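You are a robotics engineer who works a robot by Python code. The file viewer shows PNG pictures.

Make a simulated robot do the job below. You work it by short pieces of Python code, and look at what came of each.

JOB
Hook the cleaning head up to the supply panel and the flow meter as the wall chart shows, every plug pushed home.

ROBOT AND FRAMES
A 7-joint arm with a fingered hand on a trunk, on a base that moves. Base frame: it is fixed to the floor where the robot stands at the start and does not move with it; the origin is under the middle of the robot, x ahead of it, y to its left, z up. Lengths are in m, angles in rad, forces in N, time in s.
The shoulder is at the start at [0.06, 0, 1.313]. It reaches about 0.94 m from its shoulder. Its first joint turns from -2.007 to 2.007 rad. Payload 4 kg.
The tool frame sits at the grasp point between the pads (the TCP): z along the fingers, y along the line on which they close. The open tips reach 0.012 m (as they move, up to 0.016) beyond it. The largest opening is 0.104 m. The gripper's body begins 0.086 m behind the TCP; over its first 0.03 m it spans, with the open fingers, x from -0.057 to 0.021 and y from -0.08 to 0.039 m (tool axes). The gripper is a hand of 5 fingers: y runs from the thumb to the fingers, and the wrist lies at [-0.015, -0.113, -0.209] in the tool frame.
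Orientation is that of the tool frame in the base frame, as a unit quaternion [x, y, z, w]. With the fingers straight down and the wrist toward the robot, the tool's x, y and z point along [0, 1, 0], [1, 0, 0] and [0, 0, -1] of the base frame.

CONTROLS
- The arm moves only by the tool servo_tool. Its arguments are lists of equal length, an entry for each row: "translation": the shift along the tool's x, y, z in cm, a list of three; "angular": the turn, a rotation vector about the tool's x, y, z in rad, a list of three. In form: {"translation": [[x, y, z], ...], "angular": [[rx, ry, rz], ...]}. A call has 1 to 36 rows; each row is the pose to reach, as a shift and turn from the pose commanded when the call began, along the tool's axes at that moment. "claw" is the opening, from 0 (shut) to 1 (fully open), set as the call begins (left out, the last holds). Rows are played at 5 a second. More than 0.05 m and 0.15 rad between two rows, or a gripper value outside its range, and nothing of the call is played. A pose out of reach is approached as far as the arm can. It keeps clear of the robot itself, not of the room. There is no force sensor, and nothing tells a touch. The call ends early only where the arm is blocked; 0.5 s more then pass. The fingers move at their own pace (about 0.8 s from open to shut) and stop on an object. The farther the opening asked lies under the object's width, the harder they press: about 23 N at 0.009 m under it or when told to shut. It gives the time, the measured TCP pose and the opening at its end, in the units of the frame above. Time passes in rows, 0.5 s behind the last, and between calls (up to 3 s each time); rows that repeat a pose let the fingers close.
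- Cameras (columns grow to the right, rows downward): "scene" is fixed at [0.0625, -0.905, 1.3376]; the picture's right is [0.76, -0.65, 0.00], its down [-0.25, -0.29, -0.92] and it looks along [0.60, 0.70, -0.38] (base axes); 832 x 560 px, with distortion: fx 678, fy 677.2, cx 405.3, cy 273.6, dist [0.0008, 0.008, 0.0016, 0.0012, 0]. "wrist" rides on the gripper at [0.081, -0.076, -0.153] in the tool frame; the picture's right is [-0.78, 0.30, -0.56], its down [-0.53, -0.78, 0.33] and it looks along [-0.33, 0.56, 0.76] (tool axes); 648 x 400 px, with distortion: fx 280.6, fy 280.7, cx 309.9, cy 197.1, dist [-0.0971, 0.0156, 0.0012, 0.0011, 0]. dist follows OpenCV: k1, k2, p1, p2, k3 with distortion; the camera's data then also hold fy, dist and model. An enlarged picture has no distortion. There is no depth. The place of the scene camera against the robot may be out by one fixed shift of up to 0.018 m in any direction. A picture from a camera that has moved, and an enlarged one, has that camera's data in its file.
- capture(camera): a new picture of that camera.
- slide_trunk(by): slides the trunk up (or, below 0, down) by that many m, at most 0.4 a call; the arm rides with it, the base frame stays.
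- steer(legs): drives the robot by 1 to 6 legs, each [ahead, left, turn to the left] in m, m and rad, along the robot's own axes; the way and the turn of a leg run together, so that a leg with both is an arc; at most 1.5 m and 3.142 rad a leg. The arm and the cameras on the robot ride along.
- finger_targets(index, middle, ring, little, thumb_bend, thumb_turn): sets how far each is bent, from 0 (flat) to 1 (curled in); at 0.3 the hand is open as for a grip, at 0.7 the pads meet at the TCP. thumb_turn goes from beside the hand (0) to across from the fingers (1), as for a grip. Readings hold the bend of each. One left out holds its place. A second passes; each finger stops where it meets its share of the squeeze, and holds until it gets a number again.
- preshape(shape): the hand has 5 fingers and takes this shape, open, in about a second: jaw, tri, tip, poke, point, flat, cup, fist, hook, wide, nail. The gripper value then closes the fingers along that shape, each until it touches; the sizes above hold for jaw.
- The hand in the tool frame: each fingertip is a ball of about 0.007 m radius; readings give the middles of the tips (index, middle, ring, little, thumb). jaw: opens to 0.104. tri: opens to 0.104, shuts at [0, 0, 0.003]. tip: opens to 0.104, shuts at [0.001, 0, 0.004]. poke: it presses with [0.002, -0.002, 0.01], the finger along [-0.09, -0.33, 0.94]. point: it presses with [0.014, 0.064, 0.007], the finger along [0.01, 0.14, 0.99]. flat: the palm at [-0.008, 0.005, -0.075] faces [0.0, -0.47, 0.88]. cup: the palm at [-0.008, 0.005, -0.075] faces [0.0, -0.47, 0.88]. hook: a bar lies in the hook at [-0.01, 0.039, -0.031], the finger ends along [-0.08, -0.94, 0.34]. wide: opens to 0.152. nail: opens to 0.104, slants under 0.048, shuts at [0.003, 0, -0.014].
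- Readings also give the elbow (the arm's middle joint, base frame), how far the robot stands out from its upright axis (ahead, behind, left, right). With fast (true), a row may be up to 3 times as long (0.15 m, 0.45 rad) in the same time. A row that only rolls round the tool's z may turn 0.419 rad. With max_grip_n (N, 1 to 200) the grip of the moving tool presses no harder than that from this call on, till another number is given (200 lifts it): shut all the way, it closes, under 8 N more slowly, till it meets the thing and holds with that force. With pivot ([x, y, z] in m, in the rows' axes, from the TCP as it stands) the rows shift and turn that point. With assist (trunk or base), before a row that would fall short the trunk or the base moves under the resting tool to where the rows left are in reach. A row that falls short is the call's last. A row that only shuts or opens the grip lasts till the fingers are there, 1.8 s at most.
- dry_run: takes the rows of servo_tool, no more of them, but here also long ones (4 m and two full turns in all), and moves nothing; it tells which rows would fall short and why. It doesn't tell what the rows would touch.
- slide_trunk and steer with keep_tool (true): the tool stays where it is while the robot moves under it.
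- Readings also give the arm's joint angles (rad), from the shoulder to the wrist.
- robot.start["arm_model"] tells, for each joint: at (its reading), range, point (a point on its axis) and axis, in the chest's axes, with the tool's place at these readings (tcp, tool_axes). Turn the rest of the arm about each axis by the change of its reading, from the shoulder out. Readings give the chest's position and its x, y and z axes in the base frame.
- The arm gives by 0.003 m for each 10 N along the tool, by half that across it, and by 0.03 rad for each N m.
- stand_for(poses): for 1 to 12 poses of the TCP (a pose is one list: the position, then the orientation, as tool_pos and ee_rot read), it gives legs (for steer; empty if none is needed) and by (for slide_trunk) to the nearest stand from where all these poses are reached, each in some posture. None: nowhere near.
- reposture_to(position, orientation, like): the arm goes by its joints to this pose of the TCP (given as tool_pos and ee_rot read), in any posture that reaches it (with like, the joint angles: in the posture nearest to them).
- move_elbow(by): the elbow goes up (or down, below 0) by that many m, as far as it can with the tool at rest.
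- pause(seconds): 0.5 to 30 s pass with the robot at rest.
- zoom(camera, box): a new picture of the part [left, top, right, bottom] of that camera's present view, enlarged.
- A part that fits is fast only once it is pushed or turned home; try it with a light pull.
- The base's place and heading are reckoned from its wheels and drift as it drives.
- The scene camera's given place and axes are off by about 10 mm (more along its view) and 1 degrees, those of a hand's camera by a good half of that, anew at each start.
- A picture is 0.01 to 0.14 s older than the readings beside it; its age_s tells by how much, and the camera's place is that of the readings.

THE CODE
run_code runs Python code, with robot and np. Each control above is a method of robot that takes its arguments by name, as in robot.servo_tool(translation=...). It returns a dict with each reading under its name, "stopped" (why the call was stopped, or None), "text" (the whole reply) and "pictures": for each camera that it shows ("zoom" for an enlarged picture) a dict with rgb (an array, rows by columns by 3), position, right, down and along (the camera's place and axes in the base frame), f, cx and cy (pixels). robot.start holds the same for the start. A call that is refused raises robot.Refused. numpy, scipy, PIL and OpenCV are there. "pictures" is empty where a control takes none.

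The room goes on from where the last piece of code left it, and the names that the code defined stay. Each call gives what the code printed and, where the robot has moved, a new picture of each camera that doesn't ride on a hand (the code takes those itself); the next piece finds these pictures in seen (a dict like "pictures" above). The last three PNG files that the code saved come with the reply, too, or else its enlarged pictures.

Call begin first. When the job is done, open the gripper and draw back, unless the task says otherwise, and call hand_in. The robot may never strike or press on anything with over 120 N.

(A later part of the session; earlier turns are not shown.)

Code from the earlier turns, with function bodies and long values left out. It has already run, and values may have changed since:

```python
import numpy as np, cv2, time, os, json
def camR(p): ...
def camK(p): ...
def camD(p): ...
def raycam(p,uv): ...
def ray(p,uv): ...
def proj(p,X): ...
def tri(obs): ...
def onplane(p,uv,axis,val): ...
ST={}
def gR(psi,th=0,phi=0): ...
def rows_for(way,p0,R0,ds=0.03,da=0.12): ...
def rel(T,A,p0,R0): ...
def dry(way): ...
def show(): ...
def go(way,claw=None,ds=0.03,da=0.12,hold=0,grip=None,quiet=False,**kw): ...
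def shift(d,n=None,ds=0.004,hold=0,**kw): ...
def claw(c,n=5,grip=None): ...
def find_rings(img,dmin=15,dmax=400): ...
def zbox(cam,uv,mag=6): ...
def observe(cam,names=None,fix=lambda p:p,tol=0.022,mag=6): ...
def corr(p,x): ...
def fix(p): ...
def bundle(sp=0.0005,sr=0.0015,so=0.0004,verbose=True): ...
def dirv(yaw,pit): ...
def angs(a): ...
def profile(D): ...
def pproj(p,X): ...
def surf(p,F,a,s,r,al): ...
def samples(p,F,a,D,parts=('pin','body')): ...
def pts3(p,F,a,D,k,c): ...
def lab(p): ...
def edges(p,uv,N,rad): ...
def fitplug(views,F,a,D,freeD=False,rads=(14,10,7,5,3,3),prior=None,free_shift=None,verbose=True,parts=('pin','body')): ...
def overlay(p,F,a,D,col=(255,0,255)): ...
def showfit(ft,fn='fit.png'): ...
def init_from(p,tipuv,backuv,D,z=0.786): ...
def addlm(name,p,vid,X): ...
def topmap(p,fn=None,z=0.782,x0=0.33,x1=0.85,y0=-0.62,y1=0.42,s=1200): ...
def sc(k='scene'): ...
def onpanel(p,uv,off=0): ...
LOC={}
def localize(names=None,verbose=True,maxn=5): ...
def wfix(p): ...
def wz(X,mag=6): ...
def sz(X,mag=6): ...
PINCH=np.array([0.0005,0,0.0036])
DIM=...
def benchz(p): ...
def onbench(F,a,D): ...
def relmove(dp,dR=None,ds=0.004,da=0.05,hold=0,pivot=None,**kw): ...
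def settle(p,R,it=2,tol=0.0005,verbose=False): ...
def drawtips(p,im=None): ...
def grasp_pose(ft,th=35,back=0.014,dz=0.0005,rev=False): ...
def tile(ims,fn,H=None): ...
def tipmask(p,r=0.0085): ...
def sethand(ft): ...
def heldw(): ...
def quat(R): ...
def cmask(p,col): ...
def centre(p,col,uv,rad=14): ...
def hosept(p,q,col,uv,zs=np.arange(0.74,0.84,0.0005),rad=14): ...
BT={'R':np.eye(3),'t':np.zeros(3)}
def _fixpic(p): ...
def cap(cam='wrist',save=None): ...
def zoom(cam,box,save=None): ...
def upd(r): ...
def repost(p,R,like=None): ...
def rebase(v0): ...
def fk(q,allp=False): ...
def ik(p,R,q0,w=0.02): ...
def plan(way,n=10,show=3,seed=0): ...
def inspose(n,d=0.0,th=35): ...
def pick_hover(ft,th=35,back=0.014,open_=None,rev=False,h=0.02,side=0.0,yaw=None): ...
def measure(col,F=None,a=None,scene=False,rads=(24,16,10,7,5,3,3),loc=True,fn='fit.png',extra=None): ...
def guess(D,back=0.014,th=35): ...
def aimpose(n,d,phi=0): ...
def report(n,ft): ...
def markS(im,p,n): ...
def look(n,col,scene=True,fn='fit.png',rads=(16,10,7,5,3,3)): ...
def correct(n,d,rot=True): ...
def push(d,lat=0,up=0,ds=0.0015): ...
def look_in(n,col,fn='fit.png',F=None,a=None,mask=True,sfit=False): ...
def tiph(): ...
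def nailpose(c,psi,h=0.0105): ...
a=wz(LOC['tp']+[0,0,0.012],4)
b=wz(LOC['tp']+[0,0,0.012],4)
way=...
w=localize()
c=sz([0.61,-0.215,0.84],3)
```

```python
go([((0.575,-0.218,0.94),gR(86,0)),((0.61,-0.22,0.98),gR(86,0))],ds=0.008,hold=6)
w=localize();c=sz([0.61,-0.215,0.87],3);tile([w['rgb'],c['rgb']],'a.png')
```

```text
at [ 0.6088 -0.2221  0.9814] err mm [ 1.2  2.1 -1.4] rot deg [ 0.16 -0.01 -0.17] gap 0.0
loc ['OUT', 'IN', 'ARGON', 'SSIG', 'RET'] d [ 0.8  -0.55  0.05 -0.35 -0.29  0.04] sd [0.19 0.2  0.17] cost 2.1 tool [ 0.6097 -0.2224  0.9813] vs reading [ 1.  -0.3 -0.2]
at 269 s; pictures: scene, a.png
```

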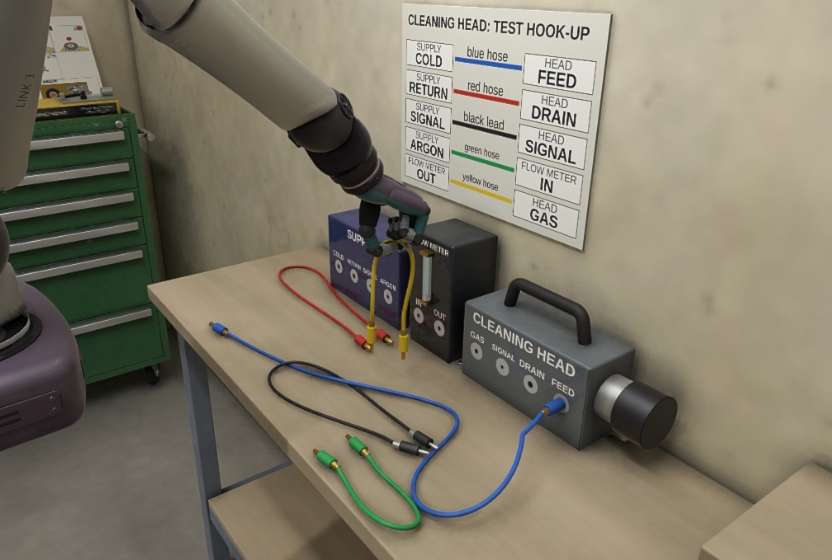

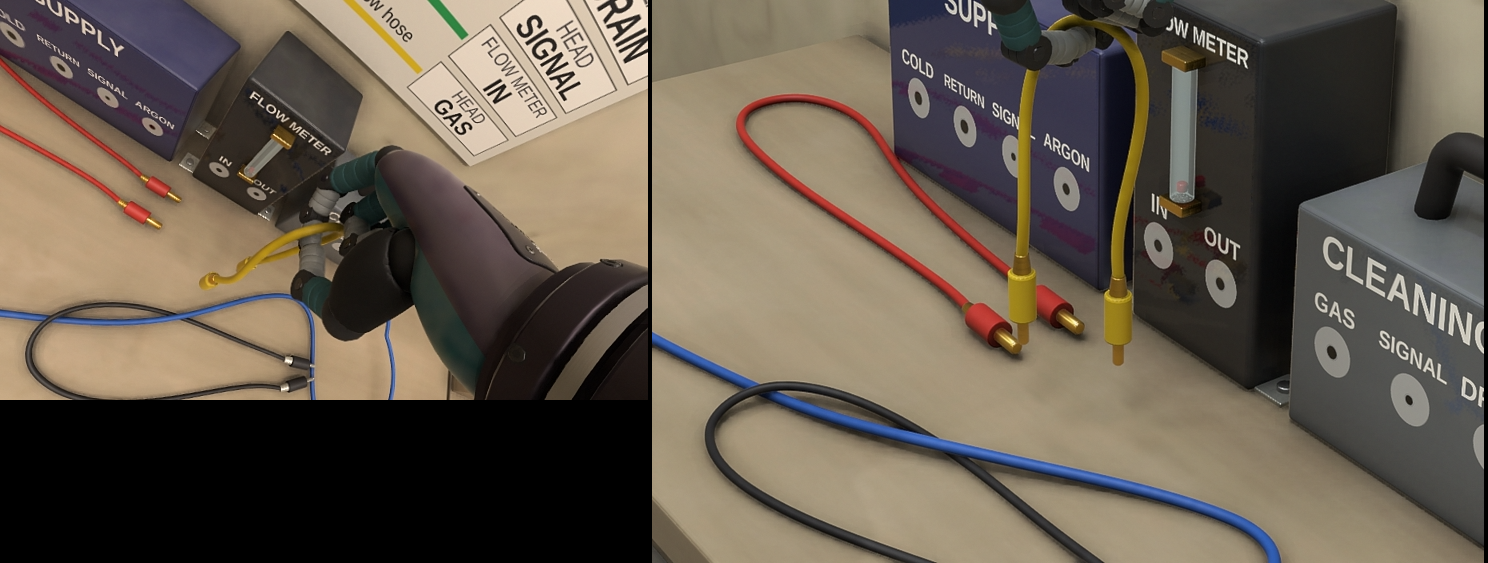

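```python
R=gR(86,0)
go(((0.648,-0.236,0.965),R),ds=0.005,hold=8)
way=[((x,-0.236+(0.65-x)*0.06,z),R) for x,z in [(0.648,0.931),(0.632,0.923),(0.612,0.911),(0.59,0.888),(0.55,0.868),(0.515,0.835),(0.497,0.797)]]
go(way[:4],ds=0.005,hold=2);c=sz([0.61,-0.215,0.83],4)
go(way[4:],ds=0.008,hold=2);d=sz([0.59,-0.215,0.80],4);show()
w=localize();tile([c['rgb'],d['rgb'],w['rgb']],'a.png')
```

```text
at [ 0.6489 -0.236   0.9634] err mm [-0.9  0.   1.6] rot deg [-0.57 -0.06  0.31] gap 0.0
at [ 0.5895 -0.2321  0.8891] err mm [ 0.5 -0.3 -1.1] rot deg [ 0.16 -0.17 -0.26] gap 0.0
at [ 0.4982 -0.2276  0.7971] err mm [-1.2  0.8 -0.1] rot deg [0.01 0.16 0.23] gap 0.0
p [ 0.4982 -0.2276  0.7971] gap 0.0 q [1.101, 1.08, 0.853, 2.246, 0.531, -0.635, -1.271] elbow [0.2465, -0.4215, 1.2686]
loc ['OUT', 'HSIG', 'GAS', 'DRAIN'] d [ 0.45 -0.18 -0.8   0.41  0.18  0.05] sd [0.23 0.18 0.19] cost 2.0 tool [ 0.4991 -0.2269  0.7968] vs reading [ 1.   0.7 -0.4]
at 288 s; pictures: scene, a.png
```

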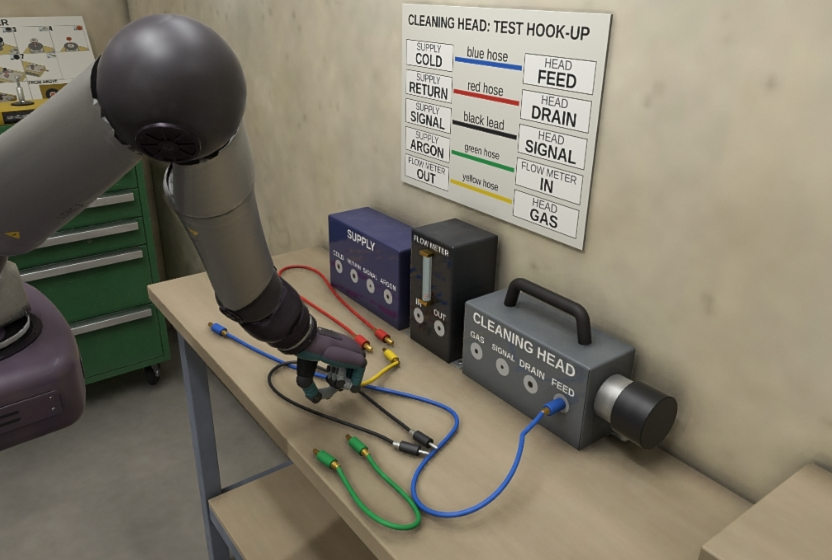

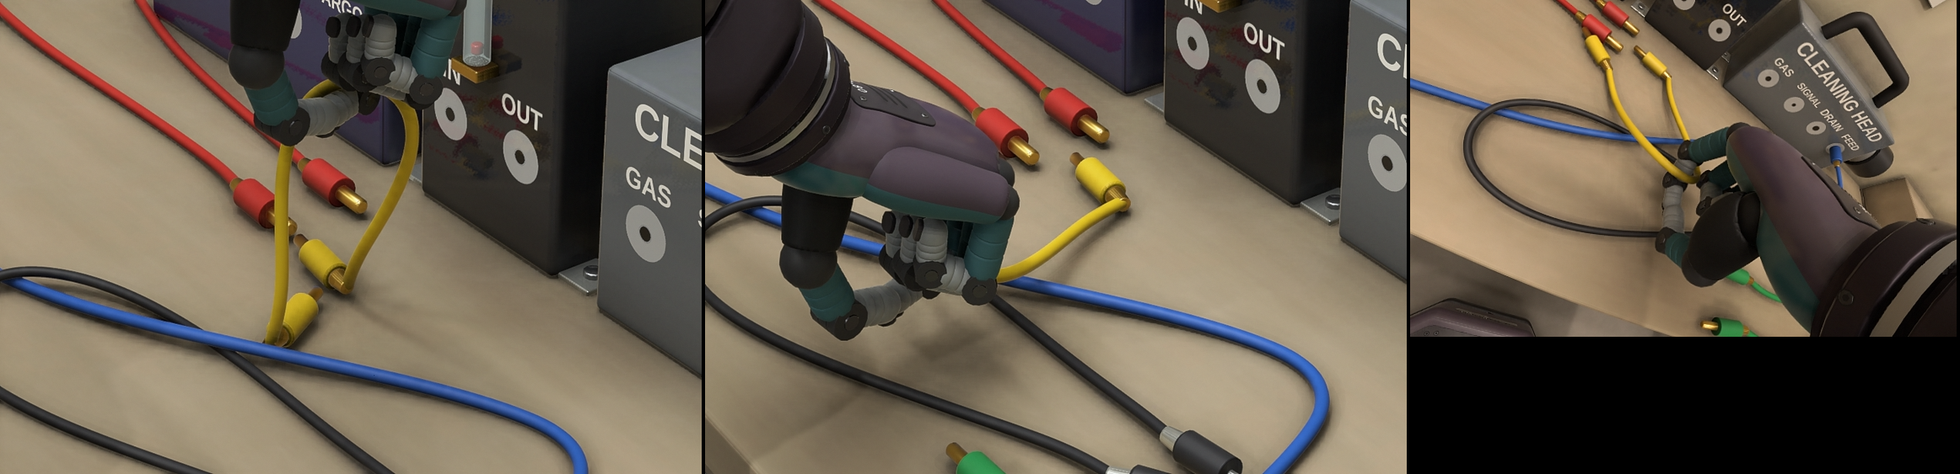

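```python
go(((0.492,-0.29,0.80),gR(80,0)),ds=0.005,hold=2);d=sz([0.59,-0.215,0.80],4)
w=localize();tile([d['rgb'],w['rgb']],'a.png')
```

```text
at [ 0.4912 -0.2889  0.7994] err mm [ 0.8 -1.1  0.6] rot deg [-0.1  -0.23 -0.  ] gap 0.0
loc ['GAS', 'DRAIN', 'HSIG'] d [ 0.74 -0.25 -0.15 -0.12 -0.05  0.26] sd [0.31 0.21 0.22] cost 1.9 tool [ 0.4926 -0.2894  0.7989] vs reading [ 1.5 -0.5 -0.6]
at 296 s; pictures: scene, a.png
```

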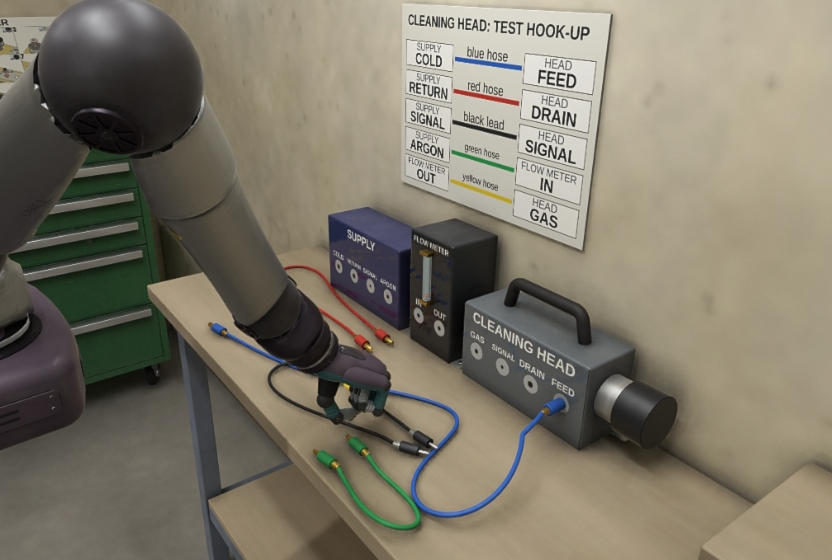

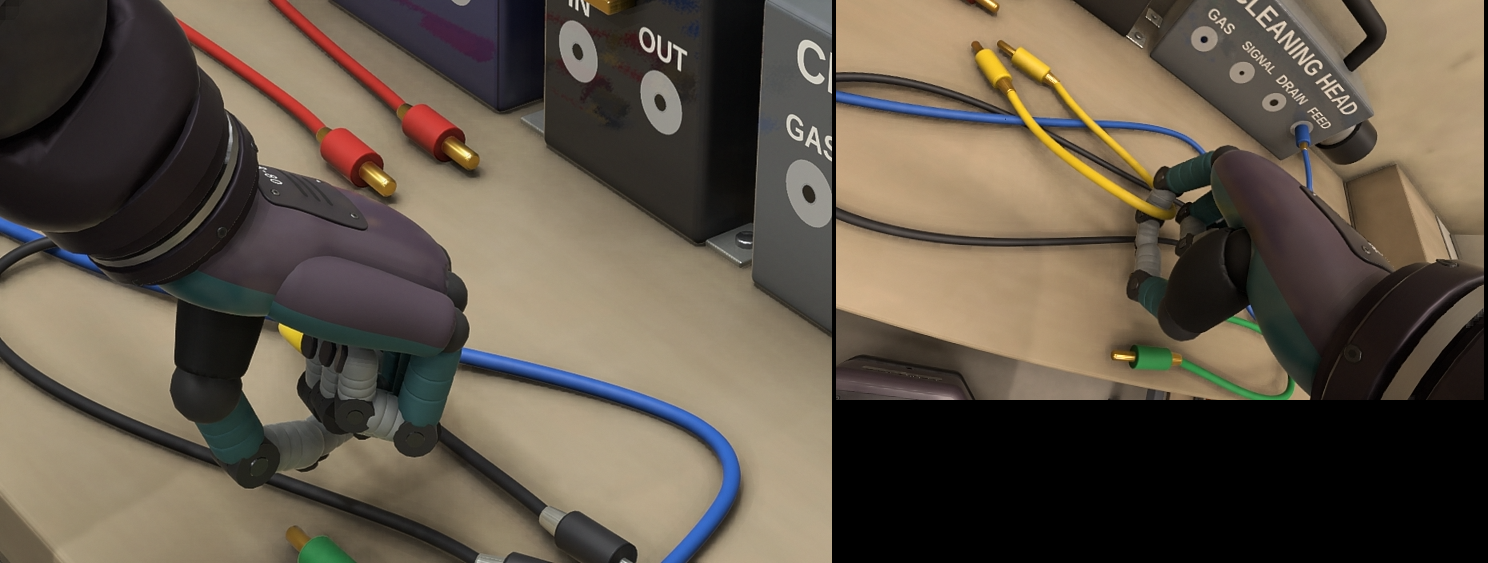

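```python
claw(0.42,n=6);a=cap('wrist')
relmove([0,0,0.07],ds=0.01,hold=1)
upd(robot.preshape(shape='tip'))
go(((0.60,-0.24,0.88),gR(55,25)),claw=0.22,hold=2);show()
w=localize();z=wz([0.60,-0.2,0.785],3);tile([a['rgb'],w['rgb'],z['rgb']],'a.png')
```

```text
gap 0.0437 tips [[0.0017, 0.0304, -0.0123], [-0.0088, -0.0037, -0.047], [0.001, -0.029, -0.0162]] p [ 0.4912 -0.2887  0.7997]
at [ 0.5992 -0.2372  0.8827] err mm [ 0.8 -2.8 -2.7] rot deg [-0.  0. -0.] gap 0.0247
p [ 0.5992 -0.2372  0.8827] gap 0.0247 q [1.171, 1.042, 1.072, 2.075, 0.826, -0.579, -0.908] elbow [0.2247, -0.4232, 1.28]
loc ['OUT', 'IN', 'GAS', 'ARGON', 'SSIG'] d [ 0.54 -0.38 -0.22  0.17 -0.11  0.36] sd [0.15 0.16 0.13] cost 2.5 tool [ 0.5994 -0.2386  0.8831] vs reading [ 0.3 -1.3  0.4]
at 306 s; pictures: scene, a.png
```

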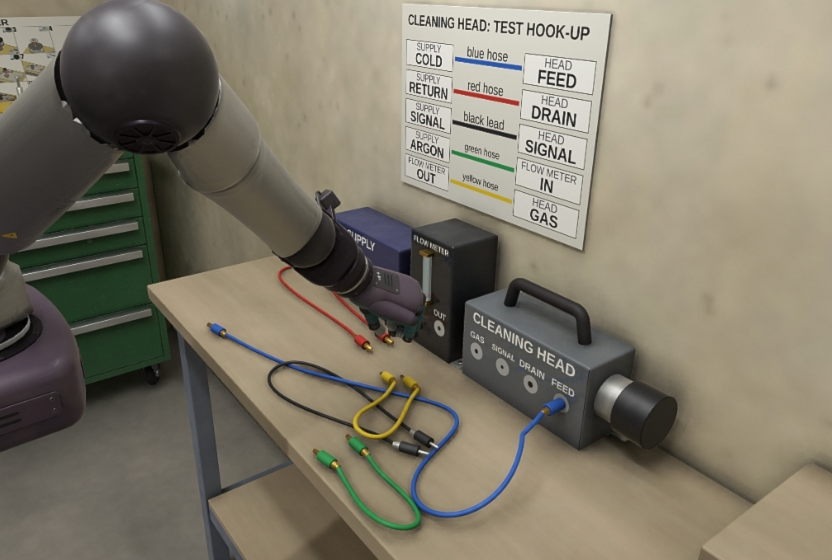

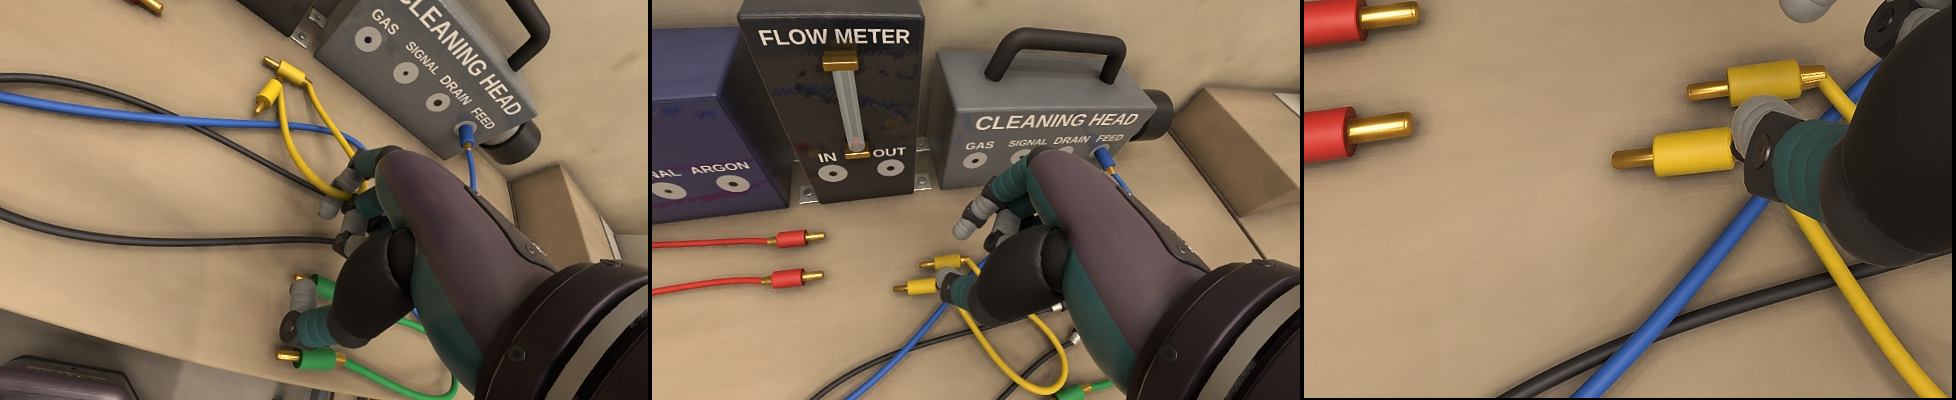

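```python
go(((0.62,-0.29,0.86),gR(90,25)),hold=2);show()
w=localize();zy=wz([0.615,-0.232,0.785],4);sy=sz([0.615,-0.232,0.785],9);tile([zy['rgb'],sy['rgb']],'a.png')
```

```text
at [ 0.6208 -0.2929  0.8591] err mm [-0.8  2.9  0.9] rot deg [0.19 0.16 0.05] gap 0.0248
p [ 0.6208 -0.2929  0.8591] gap 0.0248 q [0.955, 0.955, 0.553, 1.665, 0.747, 0.379, -1.211] elbow [0.2708, -0.3812, 1.302]
loc ['OUT', 'IN', 'ARGON', 'SSIG', 'RET', 'COLD'] d [ 1.09 -1.34  0.58  0.4  -0.42 -0.72] sd [0.19 0.1  0.21] cost 7.2 tool [ 0.6219 -0.2934  0.8593] vs reading [ 1.1 -0.4  0.2]
at 308 s; pictures: scene, a.png
```

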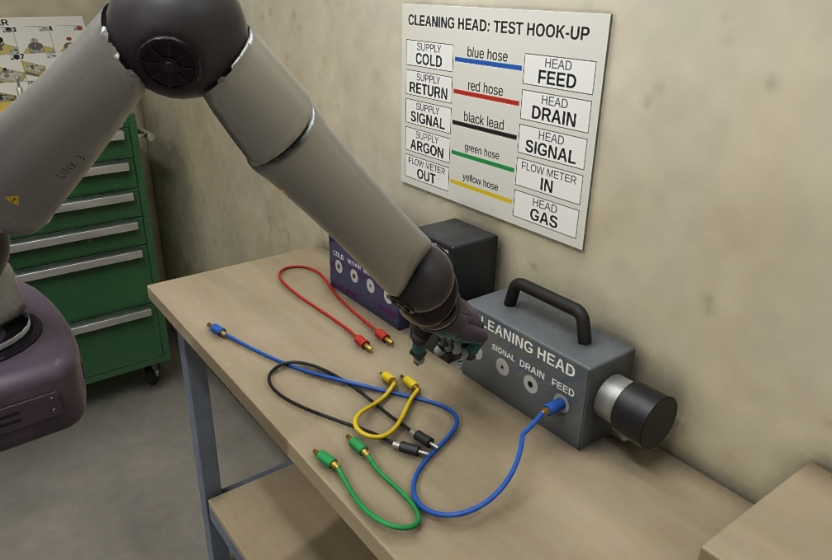

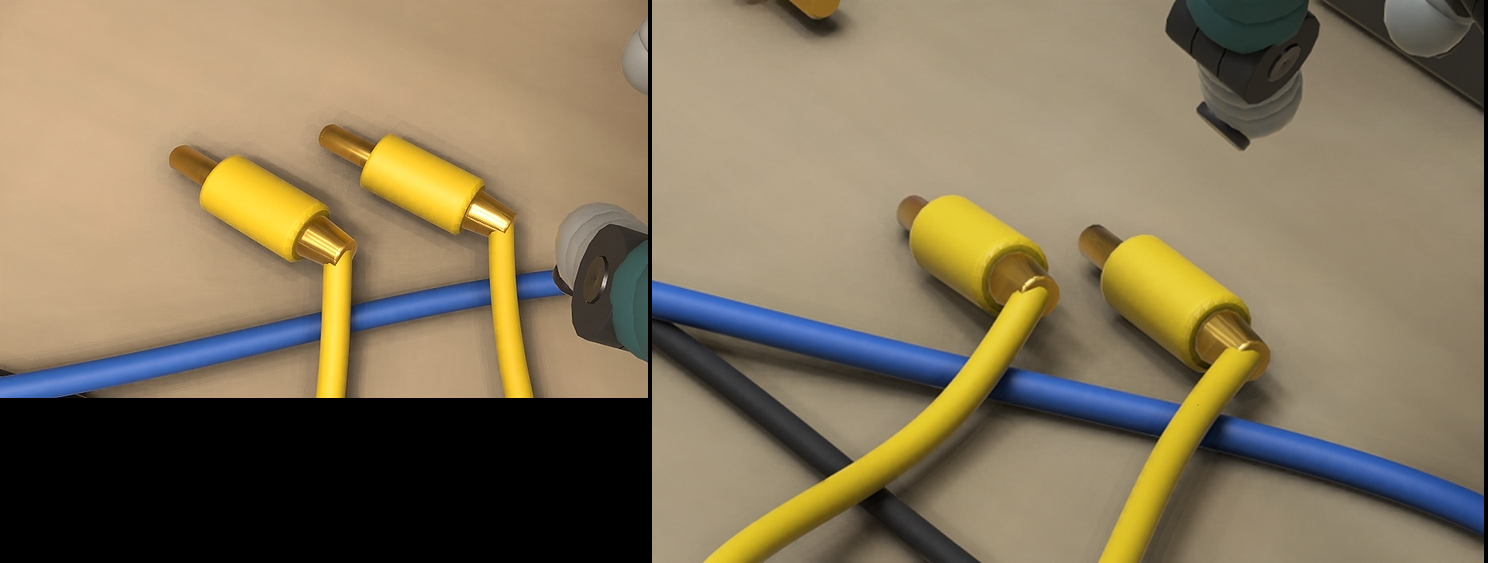

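```python
BT['t']=BT['t']+np.array([0.0007,-0.0005,0])
D=DIM['yellow']
def fit2(zw,zs,tw,bw,ts,bs,D):
    t,e=tri([(zw,tw),(zs,ts)]);b,e2=tri([(zw,bw),(zs,bs)]);a=(t-b)/np.linalg.norm(t-b);print('tri',np.round([e[0]*1e3,e2[0]*1e3,np.linalg.norm(t-b)*1e3],1))
    return fitplug([zw,zs],(t+b)/2+a*((D[1]+0.010-D[3])/2),a,D,free_shift=[0.0002,0.0002],rads=(12,8,5,3,3))
f1=fit2(zy,sy,(176,155),(345,252),(257,208),(387,295),D);f2=fit2(zy,sy,(326,134),(505,222),(438,238),(597,358),D)
showfit(f1,'a.png')
print(f1['F']-f1['a']*0.013,f2['F']+f2['a']*0.015)
gp,gr=grasp_pose(f1)
print(dry([(gp+[0,0,0.03],gr),(gp,gr),(gp+[0.01,0,0.04],gR(40,35)),inspose('OUT',0.03),inspose('OUT',0)])['text'][:100])
```

```text
tri [ 0.1  0.1 49.5]
F [ 0.6084 -0.2072  0.7852] yaw,pitch [ 77.6 -12.2] D [ 6.9  26.    2.92 15.1 ] inl [(0, 'pin', 37, 37), (0, 'body', 119, 123), (1, 'pin', 18, 21), (1, 'body', 110, 119)] sd [0.08 0.1  0.13 0.07 0.1 ] shifts [-0.05  0.04  0.    0.05 -0.04 -0.  ]
tri [ 0.   0.1 48.4]
F [ 0.6253 -0.237   0.7854] yaw,pitch [82. -4.] D [ 6.9001 26.      2.92   15.1   ] inl [(0, 'pin', 43, 43), (0, 'body', 116, 117), (1, 'pin', 25, 33), (1, 'body', 111, 119)] sd [0.08 0.09 0.12 0.07 0.11] shifts [-0.02  0.02 -0.01  0.02 -0.02  0.01]
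[ 0.6057 -0.2196  0.7879] [ 0.6274 -0.2222  0.7844]
every row is in reach
fingertips at the last pose, as now bent (base frame): [[0.699, -0.227, 0.834]
at 308 s; pictures: scene, a.png
```

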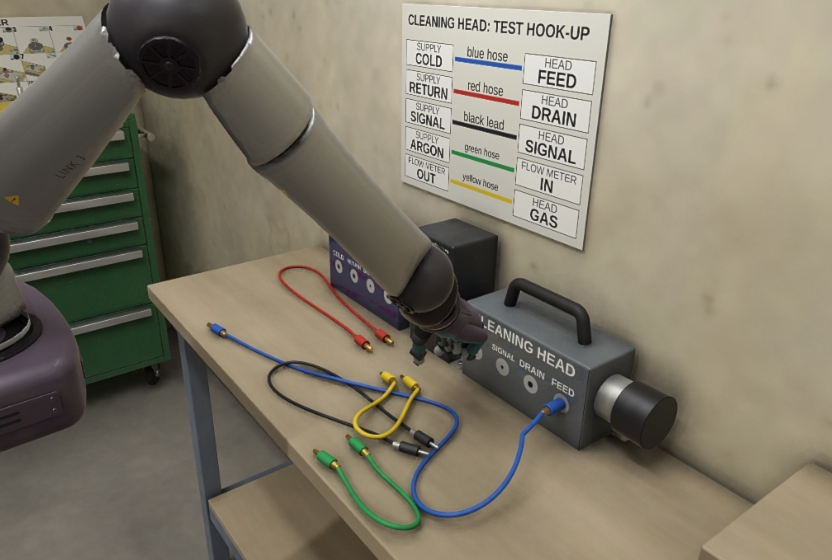

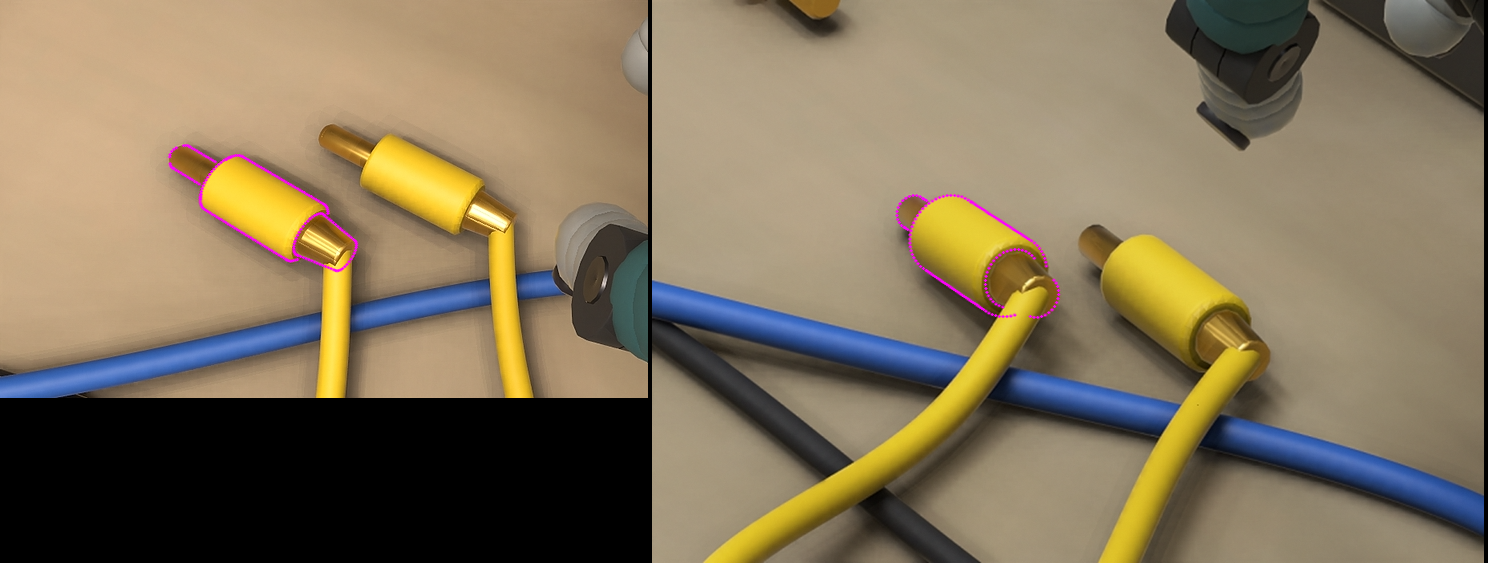

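```python
lib18=r'''
def pick_hover(ft,th=35,back=0.0145,open_=None,rev=False,h=0.022,side=0.0,yaw=None,slide=0.0,hmin=0.0092):
    D=ft['D'];y,pit=angs(ft['a'])
    if yaw is not None: y=yaw
    R=gR(y+180,th) if rev else gR(y,th)
    c=ft['F']-ft['a']*back+side*dirv(y+90,0);c[2]=max(c[2],benchz(c)+hmin)
    gp=c-R@PINCH;sl=dirv(y,0)*slide
    go((gp+sl+[0,0,h],R),claw=open_ or (2*D[0]+0.008)/0.104,ds=0.012,da=0.08,hold=2)
    localize(verbose=False,maxn=3);relmove(gp+sl+[0,0,h*0.7]-LOC['tp'],R@LOC['tR'].T,hold=2)
    localize(verbose=False,maxn=3);e=gp+sl+[0,0,0.004]-LOC['tp'];print('hover err',np.round(e*1000,1));relmove(e,hold=2)
    if slide: relmove(-sl,ds=0.003,hold=1)
    localize(verbose=False,maxn=3);e=gp-LOC['tp'];print('low err',np.round(e*1000,1))
    relmove(e,ds=0.003,hold=2)
    localize(verbose=False,maxn=3);print('down err',np.round((gp-LOC['tp'])*1000,1),'gap',ST['r']['finger_gap'],'tip heights',tiph())
    return gp,R
def tiph():
    t=np.array(ST['r']['fingertips']);return np.round(((LOC['tp']+t@LOC['tR'].T)[[0,4],2]-benchz(LOC['tp']))*1000,1)
def prefit(col,ft,fn='a.png'):
    z=tipmask(wz(ft['F']-ft['a']*0.005,5));s=sz(ft['F'],8)
    f=fitplug([z],ft['F'],ft['a'],DIM[col],rads=(24,16,10,7,5,3,3),verbose=False);sethand(f)
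    tile([drawtips(z,overlay(z,f['F'],f['a'],f['D'])),s['rgb']],fn);return f
'''
open('lib18.py','w').write(lib18); exec(lib18)
gp,gr=pick_hover(f1,th=25,slide=0.011,open_=0.2)
f=prefit('yellow',f1)
```

```text
at [ 0.6083 -0.2112  0.8114] err mm [-1.  -1.   1.9] rot deg [-0.01 -0.4  -0.09] gap 0.0219
hover err [  0.    0.5 -12.6]
low err [-0.1  0.8 -3.9]
down err [ 0.1 -0.  -1.4] gap 0.0218 tip heights [10.5 11.1]
in hand: F [11.6 -0.2 12.6] lean 38.2 side 0.3 pinch at s=-14.8 axis off pinch [ 0.2  0.5 -0.3] gap 0.0218
at 314 s; pictures: scene, a.png
```

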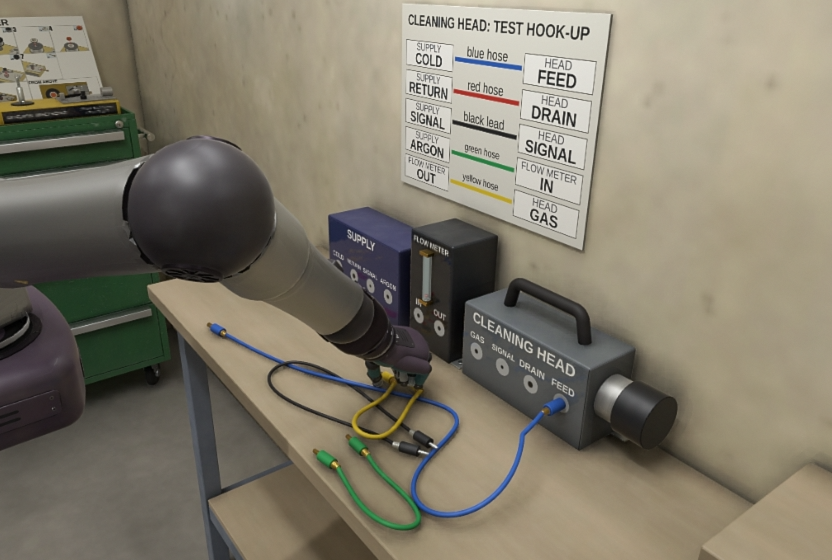

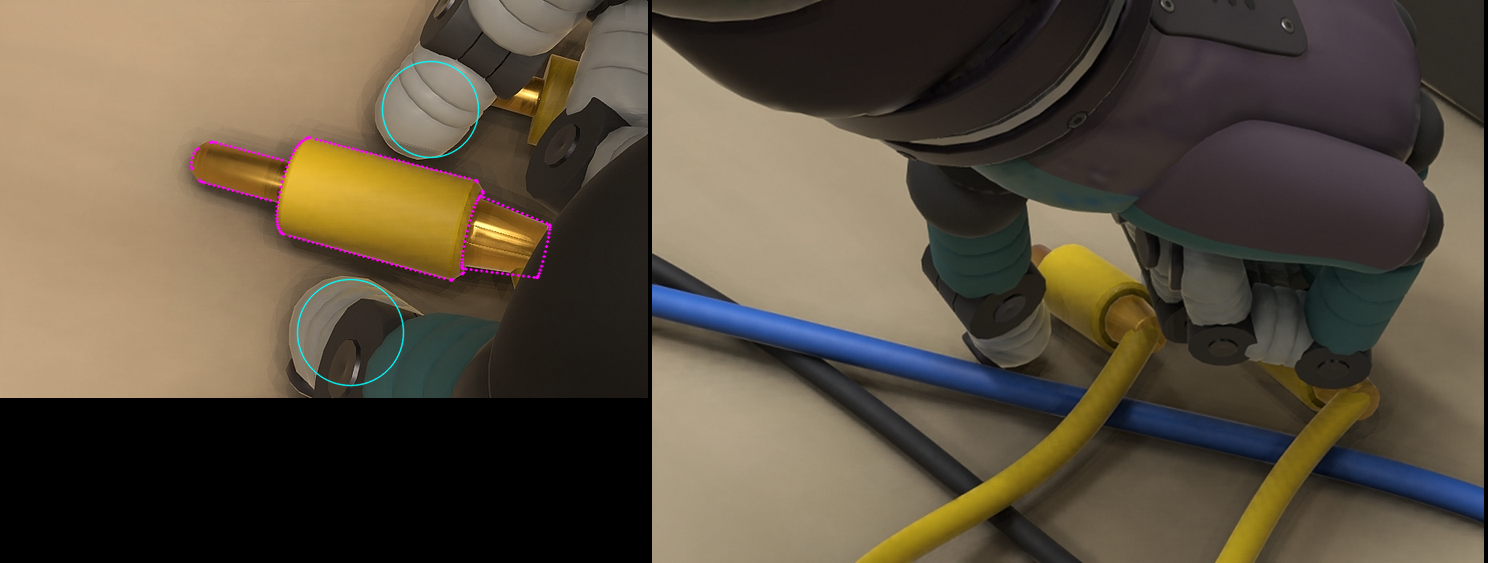

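```python
claw(0,n=6,grip=200)
relmove([0,0,0.025],ds=0.005,hold=2)
ft=measure('yellow',fn=None)
go([((0.61,-0.19,0.835),gR(40,33)),((0.625,-0.19,0.84),gR(5,35))],ds=0.008,da=0.07,hold=2);show()
ft=measure('yellow',extra=[sz([0.62,-0.24,0.80],4.5)['rgb'],LOC['full']['rgb']])
```

```text
gap 0.0057 tips [[0.0014, 0.0095, 0.0042], [-0.0093, -0.0024, -0.0576], [0.0011, -0.0115, 0.0026]] p [ 0.6031 -0.2223  0.7918]
F [ 0.6087 -0.2067  0.8101] yaw,pitch [ 72.7 -13.5] D [ 6.9    26.      2.9199 15.1   ] inl [(0, 'pin', 42, 43), (0, 'body', 59, 117)] sd [0.24 0.04 0.54 0.15 0.29] shifts [0. 0. 0.]
in hand: F [12.1  0.3 12.5] lean 38.7 side 4.8 pinch at s=-13.3 axis off pinch [ 0.  -0.5  0.1] gap 0.0057
at [ 0.6214 -0.191   0.8407] err mm [ 3.6  1.  -0.7] rot deg [ 0.39  0.07 -0.03] gap 0.0058
p [ 0.6214 -0.191   0.8407] gap 0.0058 q [0.841, 1.728, 1.351, 1.97, 0.55, -1.791, -0.323] elbow [0.3374, -0.4047, 1.0504]
F [ 0.6371 -0.1895  0.8356] yaw,pitch [ 4.6 -2.8] D [ 6.9  26.    2.92 15.1 ] inl [(0, 'pin', 42, 43), (0, 'body', 58, 115)] sd [0.14 0.18 0.44 0.16 0.3 ] shifts [-0.  0. -0.]
in hand: F [11.3 -0.5 12.9] lean 38.0 side 0.3 pinch at s=-13.2 axis off pinch [-0.1 -0.1  0.1] gap 0.0058
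at 323 s; pictures: scene, fit.png
```

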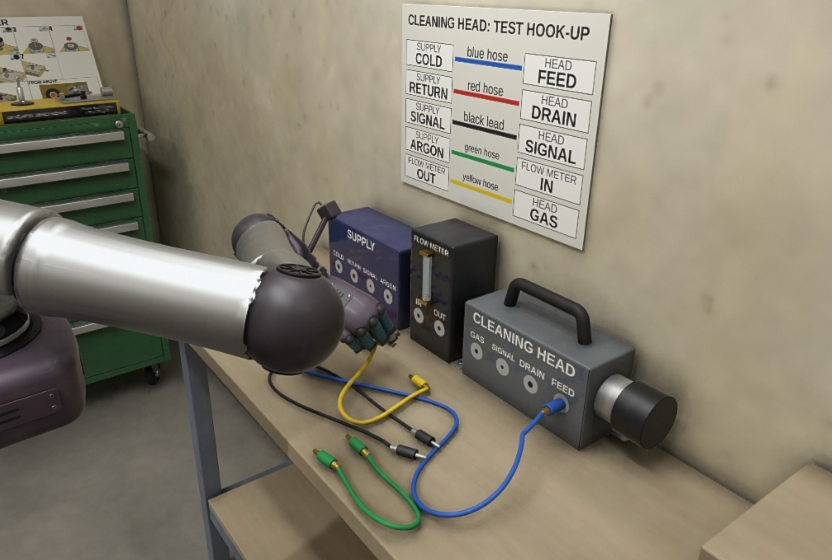

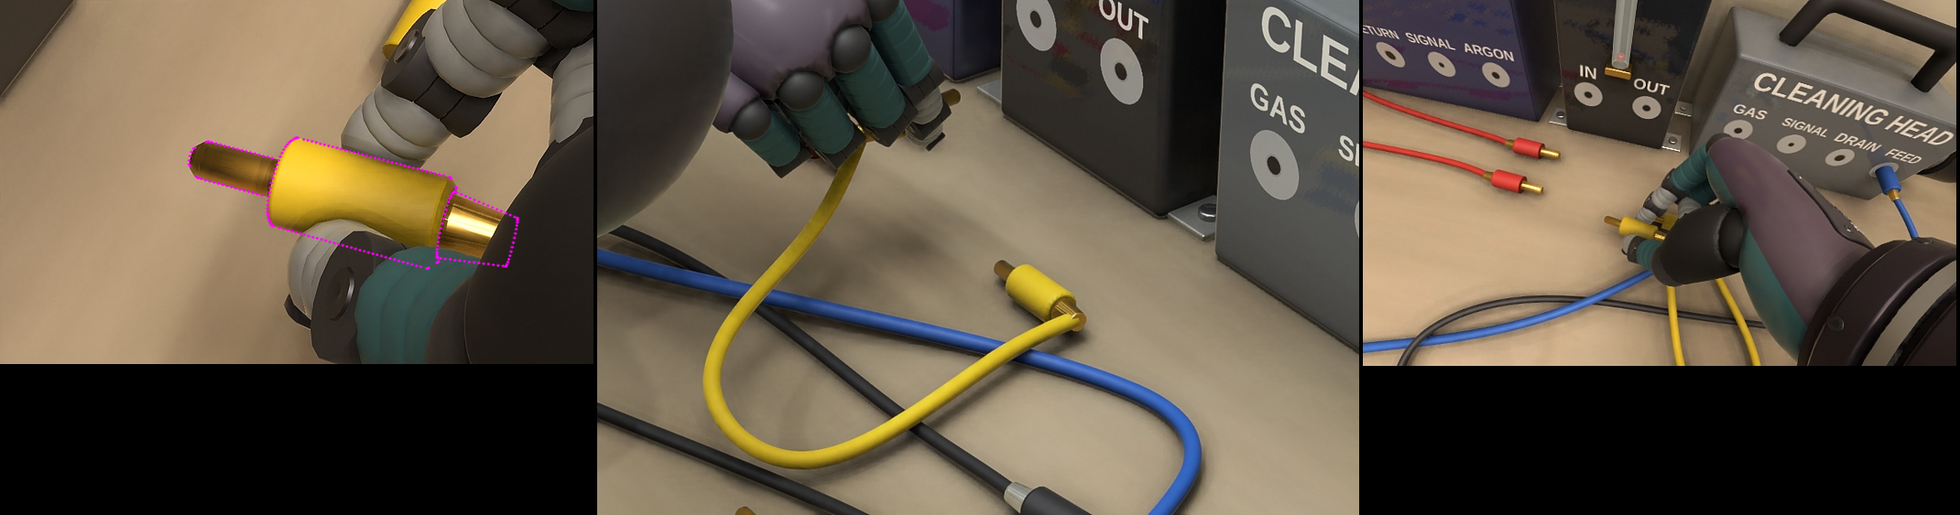

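```python
upd(robot.move_elbow(by=0.25));show()
localize(verbose=False)
R=gR(-10,29);c=np.array([0.625,-0.192,0.7785+0.0125])
go([(c-R@PINCH+[0,0,0.02],R),(c-R@PINCH,R)],ds=0.005,hold=2)
claw(0.24,n=5);relmove([0,0,0.05],ds=0.01)
go(((0.64,-0.285,0.855),gR(85,25)),claw=0.21,hold=2);show()
w=localize();zy=wz([0.635,-0.232,0.785],3.5);sy=sz([0.635,-0.232,0.785],8);tile([zy['rgb'],sy['rgb']],'a.png')
```

```text
p [ 0.6218 -0.1911  0.8407] gap 0.0053 q [0.354, 0.974, 0.604, 1.972, 1.114, -1.115, 0.258] elbow [0.3793, -0.2461, 1.2971]
at [ 0.6235 -0.1898  0.7928] err mm [-0.6 -1.8  1.1] rot deg [-0.04 -0.17  0.2 ] gap 0.0065
gap 0.0254 tips [[-0.0005, 0.0205, 0.0041], [-0.0082, -0.0044, -0.0467], [0.0001, -0.0234, 0.0025]] p [ 0.6237 -0.1897  0.7926]
at [ 0.6411 -0.286   0.8587] err mm [-1.1  1.  -3.7] rot deg [0.06 0.11 0.11] gap 0.0239
p [ 0.6411 -0.286   0.8587] gap 0.0239 q [1.084, 1.075, 0.819, 1.669, -0.047, 0.209, -0.468] elbow [0.249, -0.4195, 1.2662]
loc ['OUT', 'IN', 'ARGON', 'SSIG'] d [-0.25  0.21 -0.51  0.12  0.14 -0.22] sd [0.18 0.13 0.19] cost 0.9 tool [ 0.6405 -0.2855  0.8583] vs reading [-0.6  0.5 -0.5]
at 335 s; pictures: scene, a.png
```

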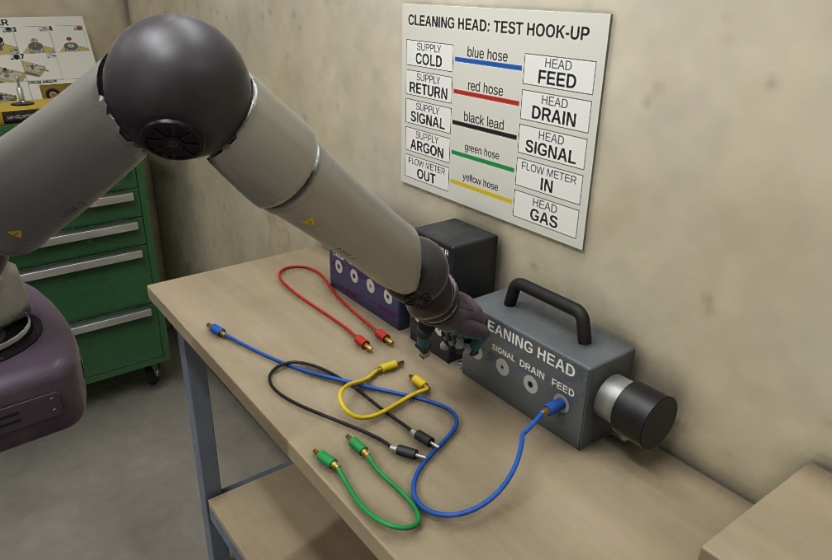

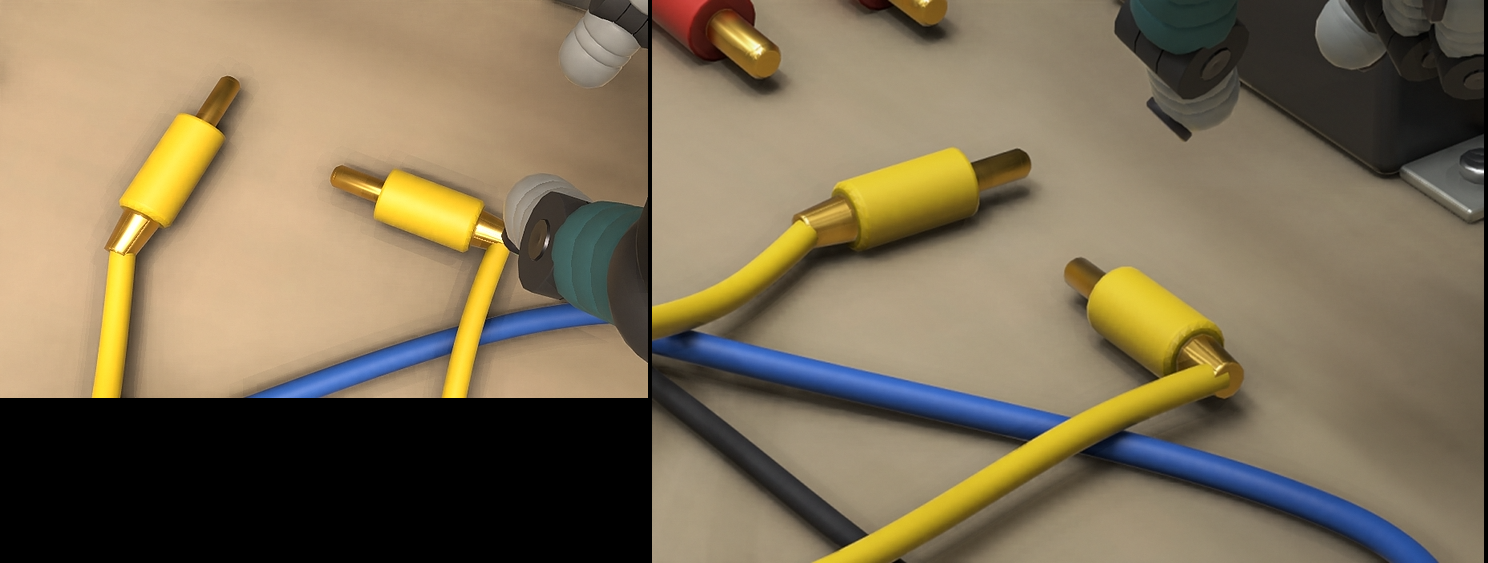

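```python
f2=fit2(zy,sy,(337,178),(505,238),(423,271),(575,378),D)
upd(robot.move_elbow(by=0.1));show()
gp,gr=pick_hover(f2,th=28,open_=0.2);show()
f=prefit('yellow',f2)
```

```text
tri [ 0.1  0.4 47.7]
F [ 0.6373 -0.2442  0.7853] yaw,pitch [83.4 -3.4] D [ 6.9  26.    2.92 15.1 ] inl [(0, 'pin', 43, 43), (0, 'body', 113, 113), (1, 'pin', 23, 31), (1, 'body', 111, 124)] sd [0.08 0.08 0.12 0.08 0.12] shifts [ 0.03 -0.03 -0.   -0.03  0.03  0.  ]
NOTE: out of reach, approached as far as the arm can: row 1
p [ 0.6411 -0.2858  0.8587] gap 0.0239 q [0.705, 0.885, 0.265, 1.669, 1.241, 0.443, -1.457] elbow [0.3129, -0.3229, 1.3255]
at [ 0.6354 -0.2622  0.8112] err mm [0.  1.5 1.2] rot deg [ 0.14 -0.06 -0.29] gap 0.018
hover err [ -0.1  -0.3 -10.2]
low err [-0.2  0.2 -5.3]
down err [-0.2  0.3 -1.9] gap 0.0184 tip heights [10.5 11.7]
p [ 0.6357 -0.2622  0.7936] gap 0.0184 q [0.789, 1.079, 0.401, 1.663, 1.447, 0.34, -1.759] elbow [0.3271, -0.3684, 1.2687]
in hand: F [11.8 -0.4 13.8] lean 31.7 side 0.3 pinch at s=-15.4 axis off pinch [-1.4  0.1  2.2] gap 0.0184
at 342 s; pictures: scene, a.png
```

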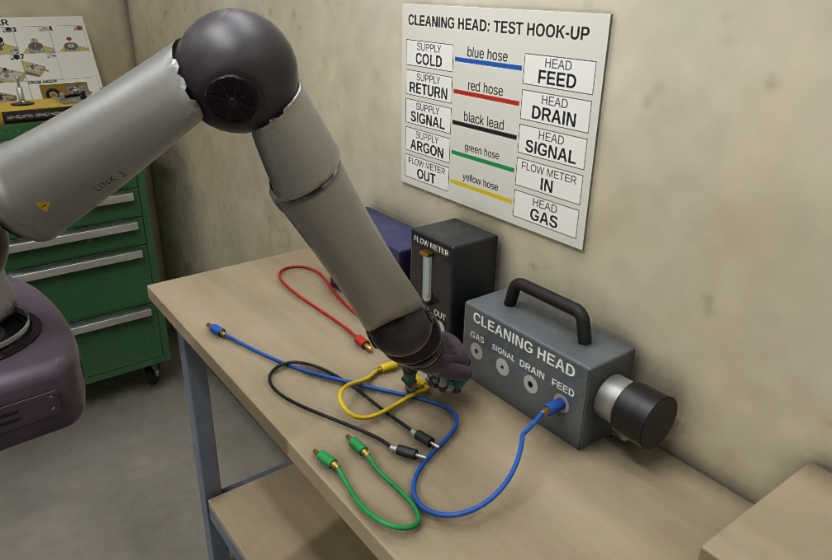

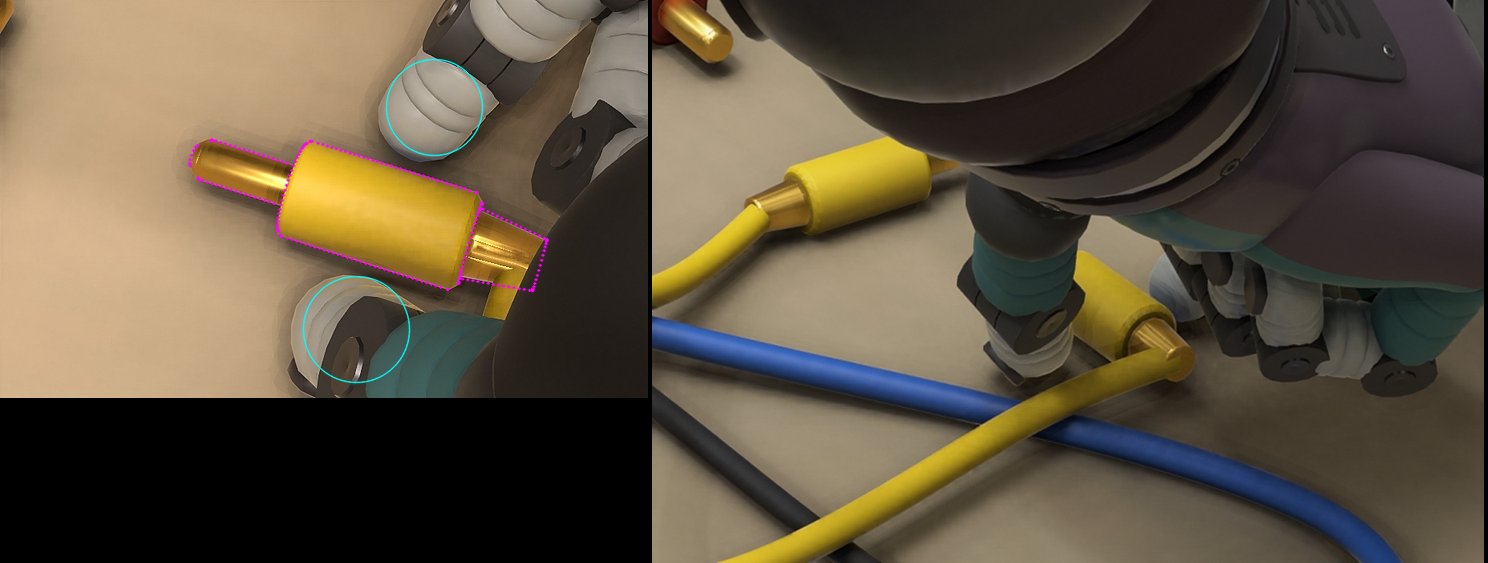

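```python
relmove([0,0,-0.0007],hold=1)
claw(0,n=6,grip=200)
relmove([0,0,0.025],ds=0.005,hold=2)
ft=measure('yellow',fn=None)
way=[((0.645,-0.275,0.835),gR(40,32)),aimpose('GAS',0.02)]
print(dry(way+[aimpose('GAS',-0.02)])['text'][:100])
go(way,ds=0.008,da=0.07,hold=2);upd(robot.move_elbow(by=0.1));show()
ft=look('GAS','yellow',scene=False);tile([markS(overlay(ft['views'][0],ft['F'],ft['a'],D),ft['views'][0],'GAS'),sz([0.65,-0.26,0.81],5)['rgb'],LOC['full']['rgb']],'fit.png')
```

```text
gap 0.0042 tips [[0.001, 0.0086, 0.0041], [-0.0083, -0.0043, -0.0565], [0.0014, -0.0135, 0.0028]] p [ 0.6345 -0.2597  0.7919]
F [ 0.6402 -0.2429  0.7978] yaw,pitch [82.4 -6.1] D [ 6.9  26.    2.92 15.1 ] inl [(0, 'pin', 3, 47), (0, 'body', 20, 115)] sd [0.39 0.12 0.97 0.43 1.08] shifts [ 0.  0. -0.]
in hand: F [ 7.7  3.1 22.8] lean 34.0 side 1.2 pinch at s=-15.7 axis off pinch [-7.2  5.  10.5] gap 0.005
every row is in reach
fingertips at the last pose, as now bent (base frame): [[0.697, -0.304, 0.847]
at [ 0.6551 -0.2942  0.8484] err mm [-0.9  0.7 -0.9] rot deg [ 0.03 -0.03  0.01] gap 0.0
NOTE: out of reach, approached as far as the arm can: row 1
p [ 0.6555 -0.2952  0.8479] gap 0.0 q [-0.161, 0.895, -0.278, 1.817, 1.459, -0.48, 0.288] elbow [0.378, -0.1049, 1.3186]
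in hand: F [ 8.1  5.3 21.3] lean 26.9 side 22.1 pinch at s=-15.6 axis off pinch [-5.9  0.2 11.4] gap 0.0
GAS: tip 21.08 mm short, left -8.60 up 3.48 | axis at face left -16.76 up 6.15 | yaw -21.2 pitch 6.7 | body gap 35.06
at 354 s; pictures: scene, fit.png
```

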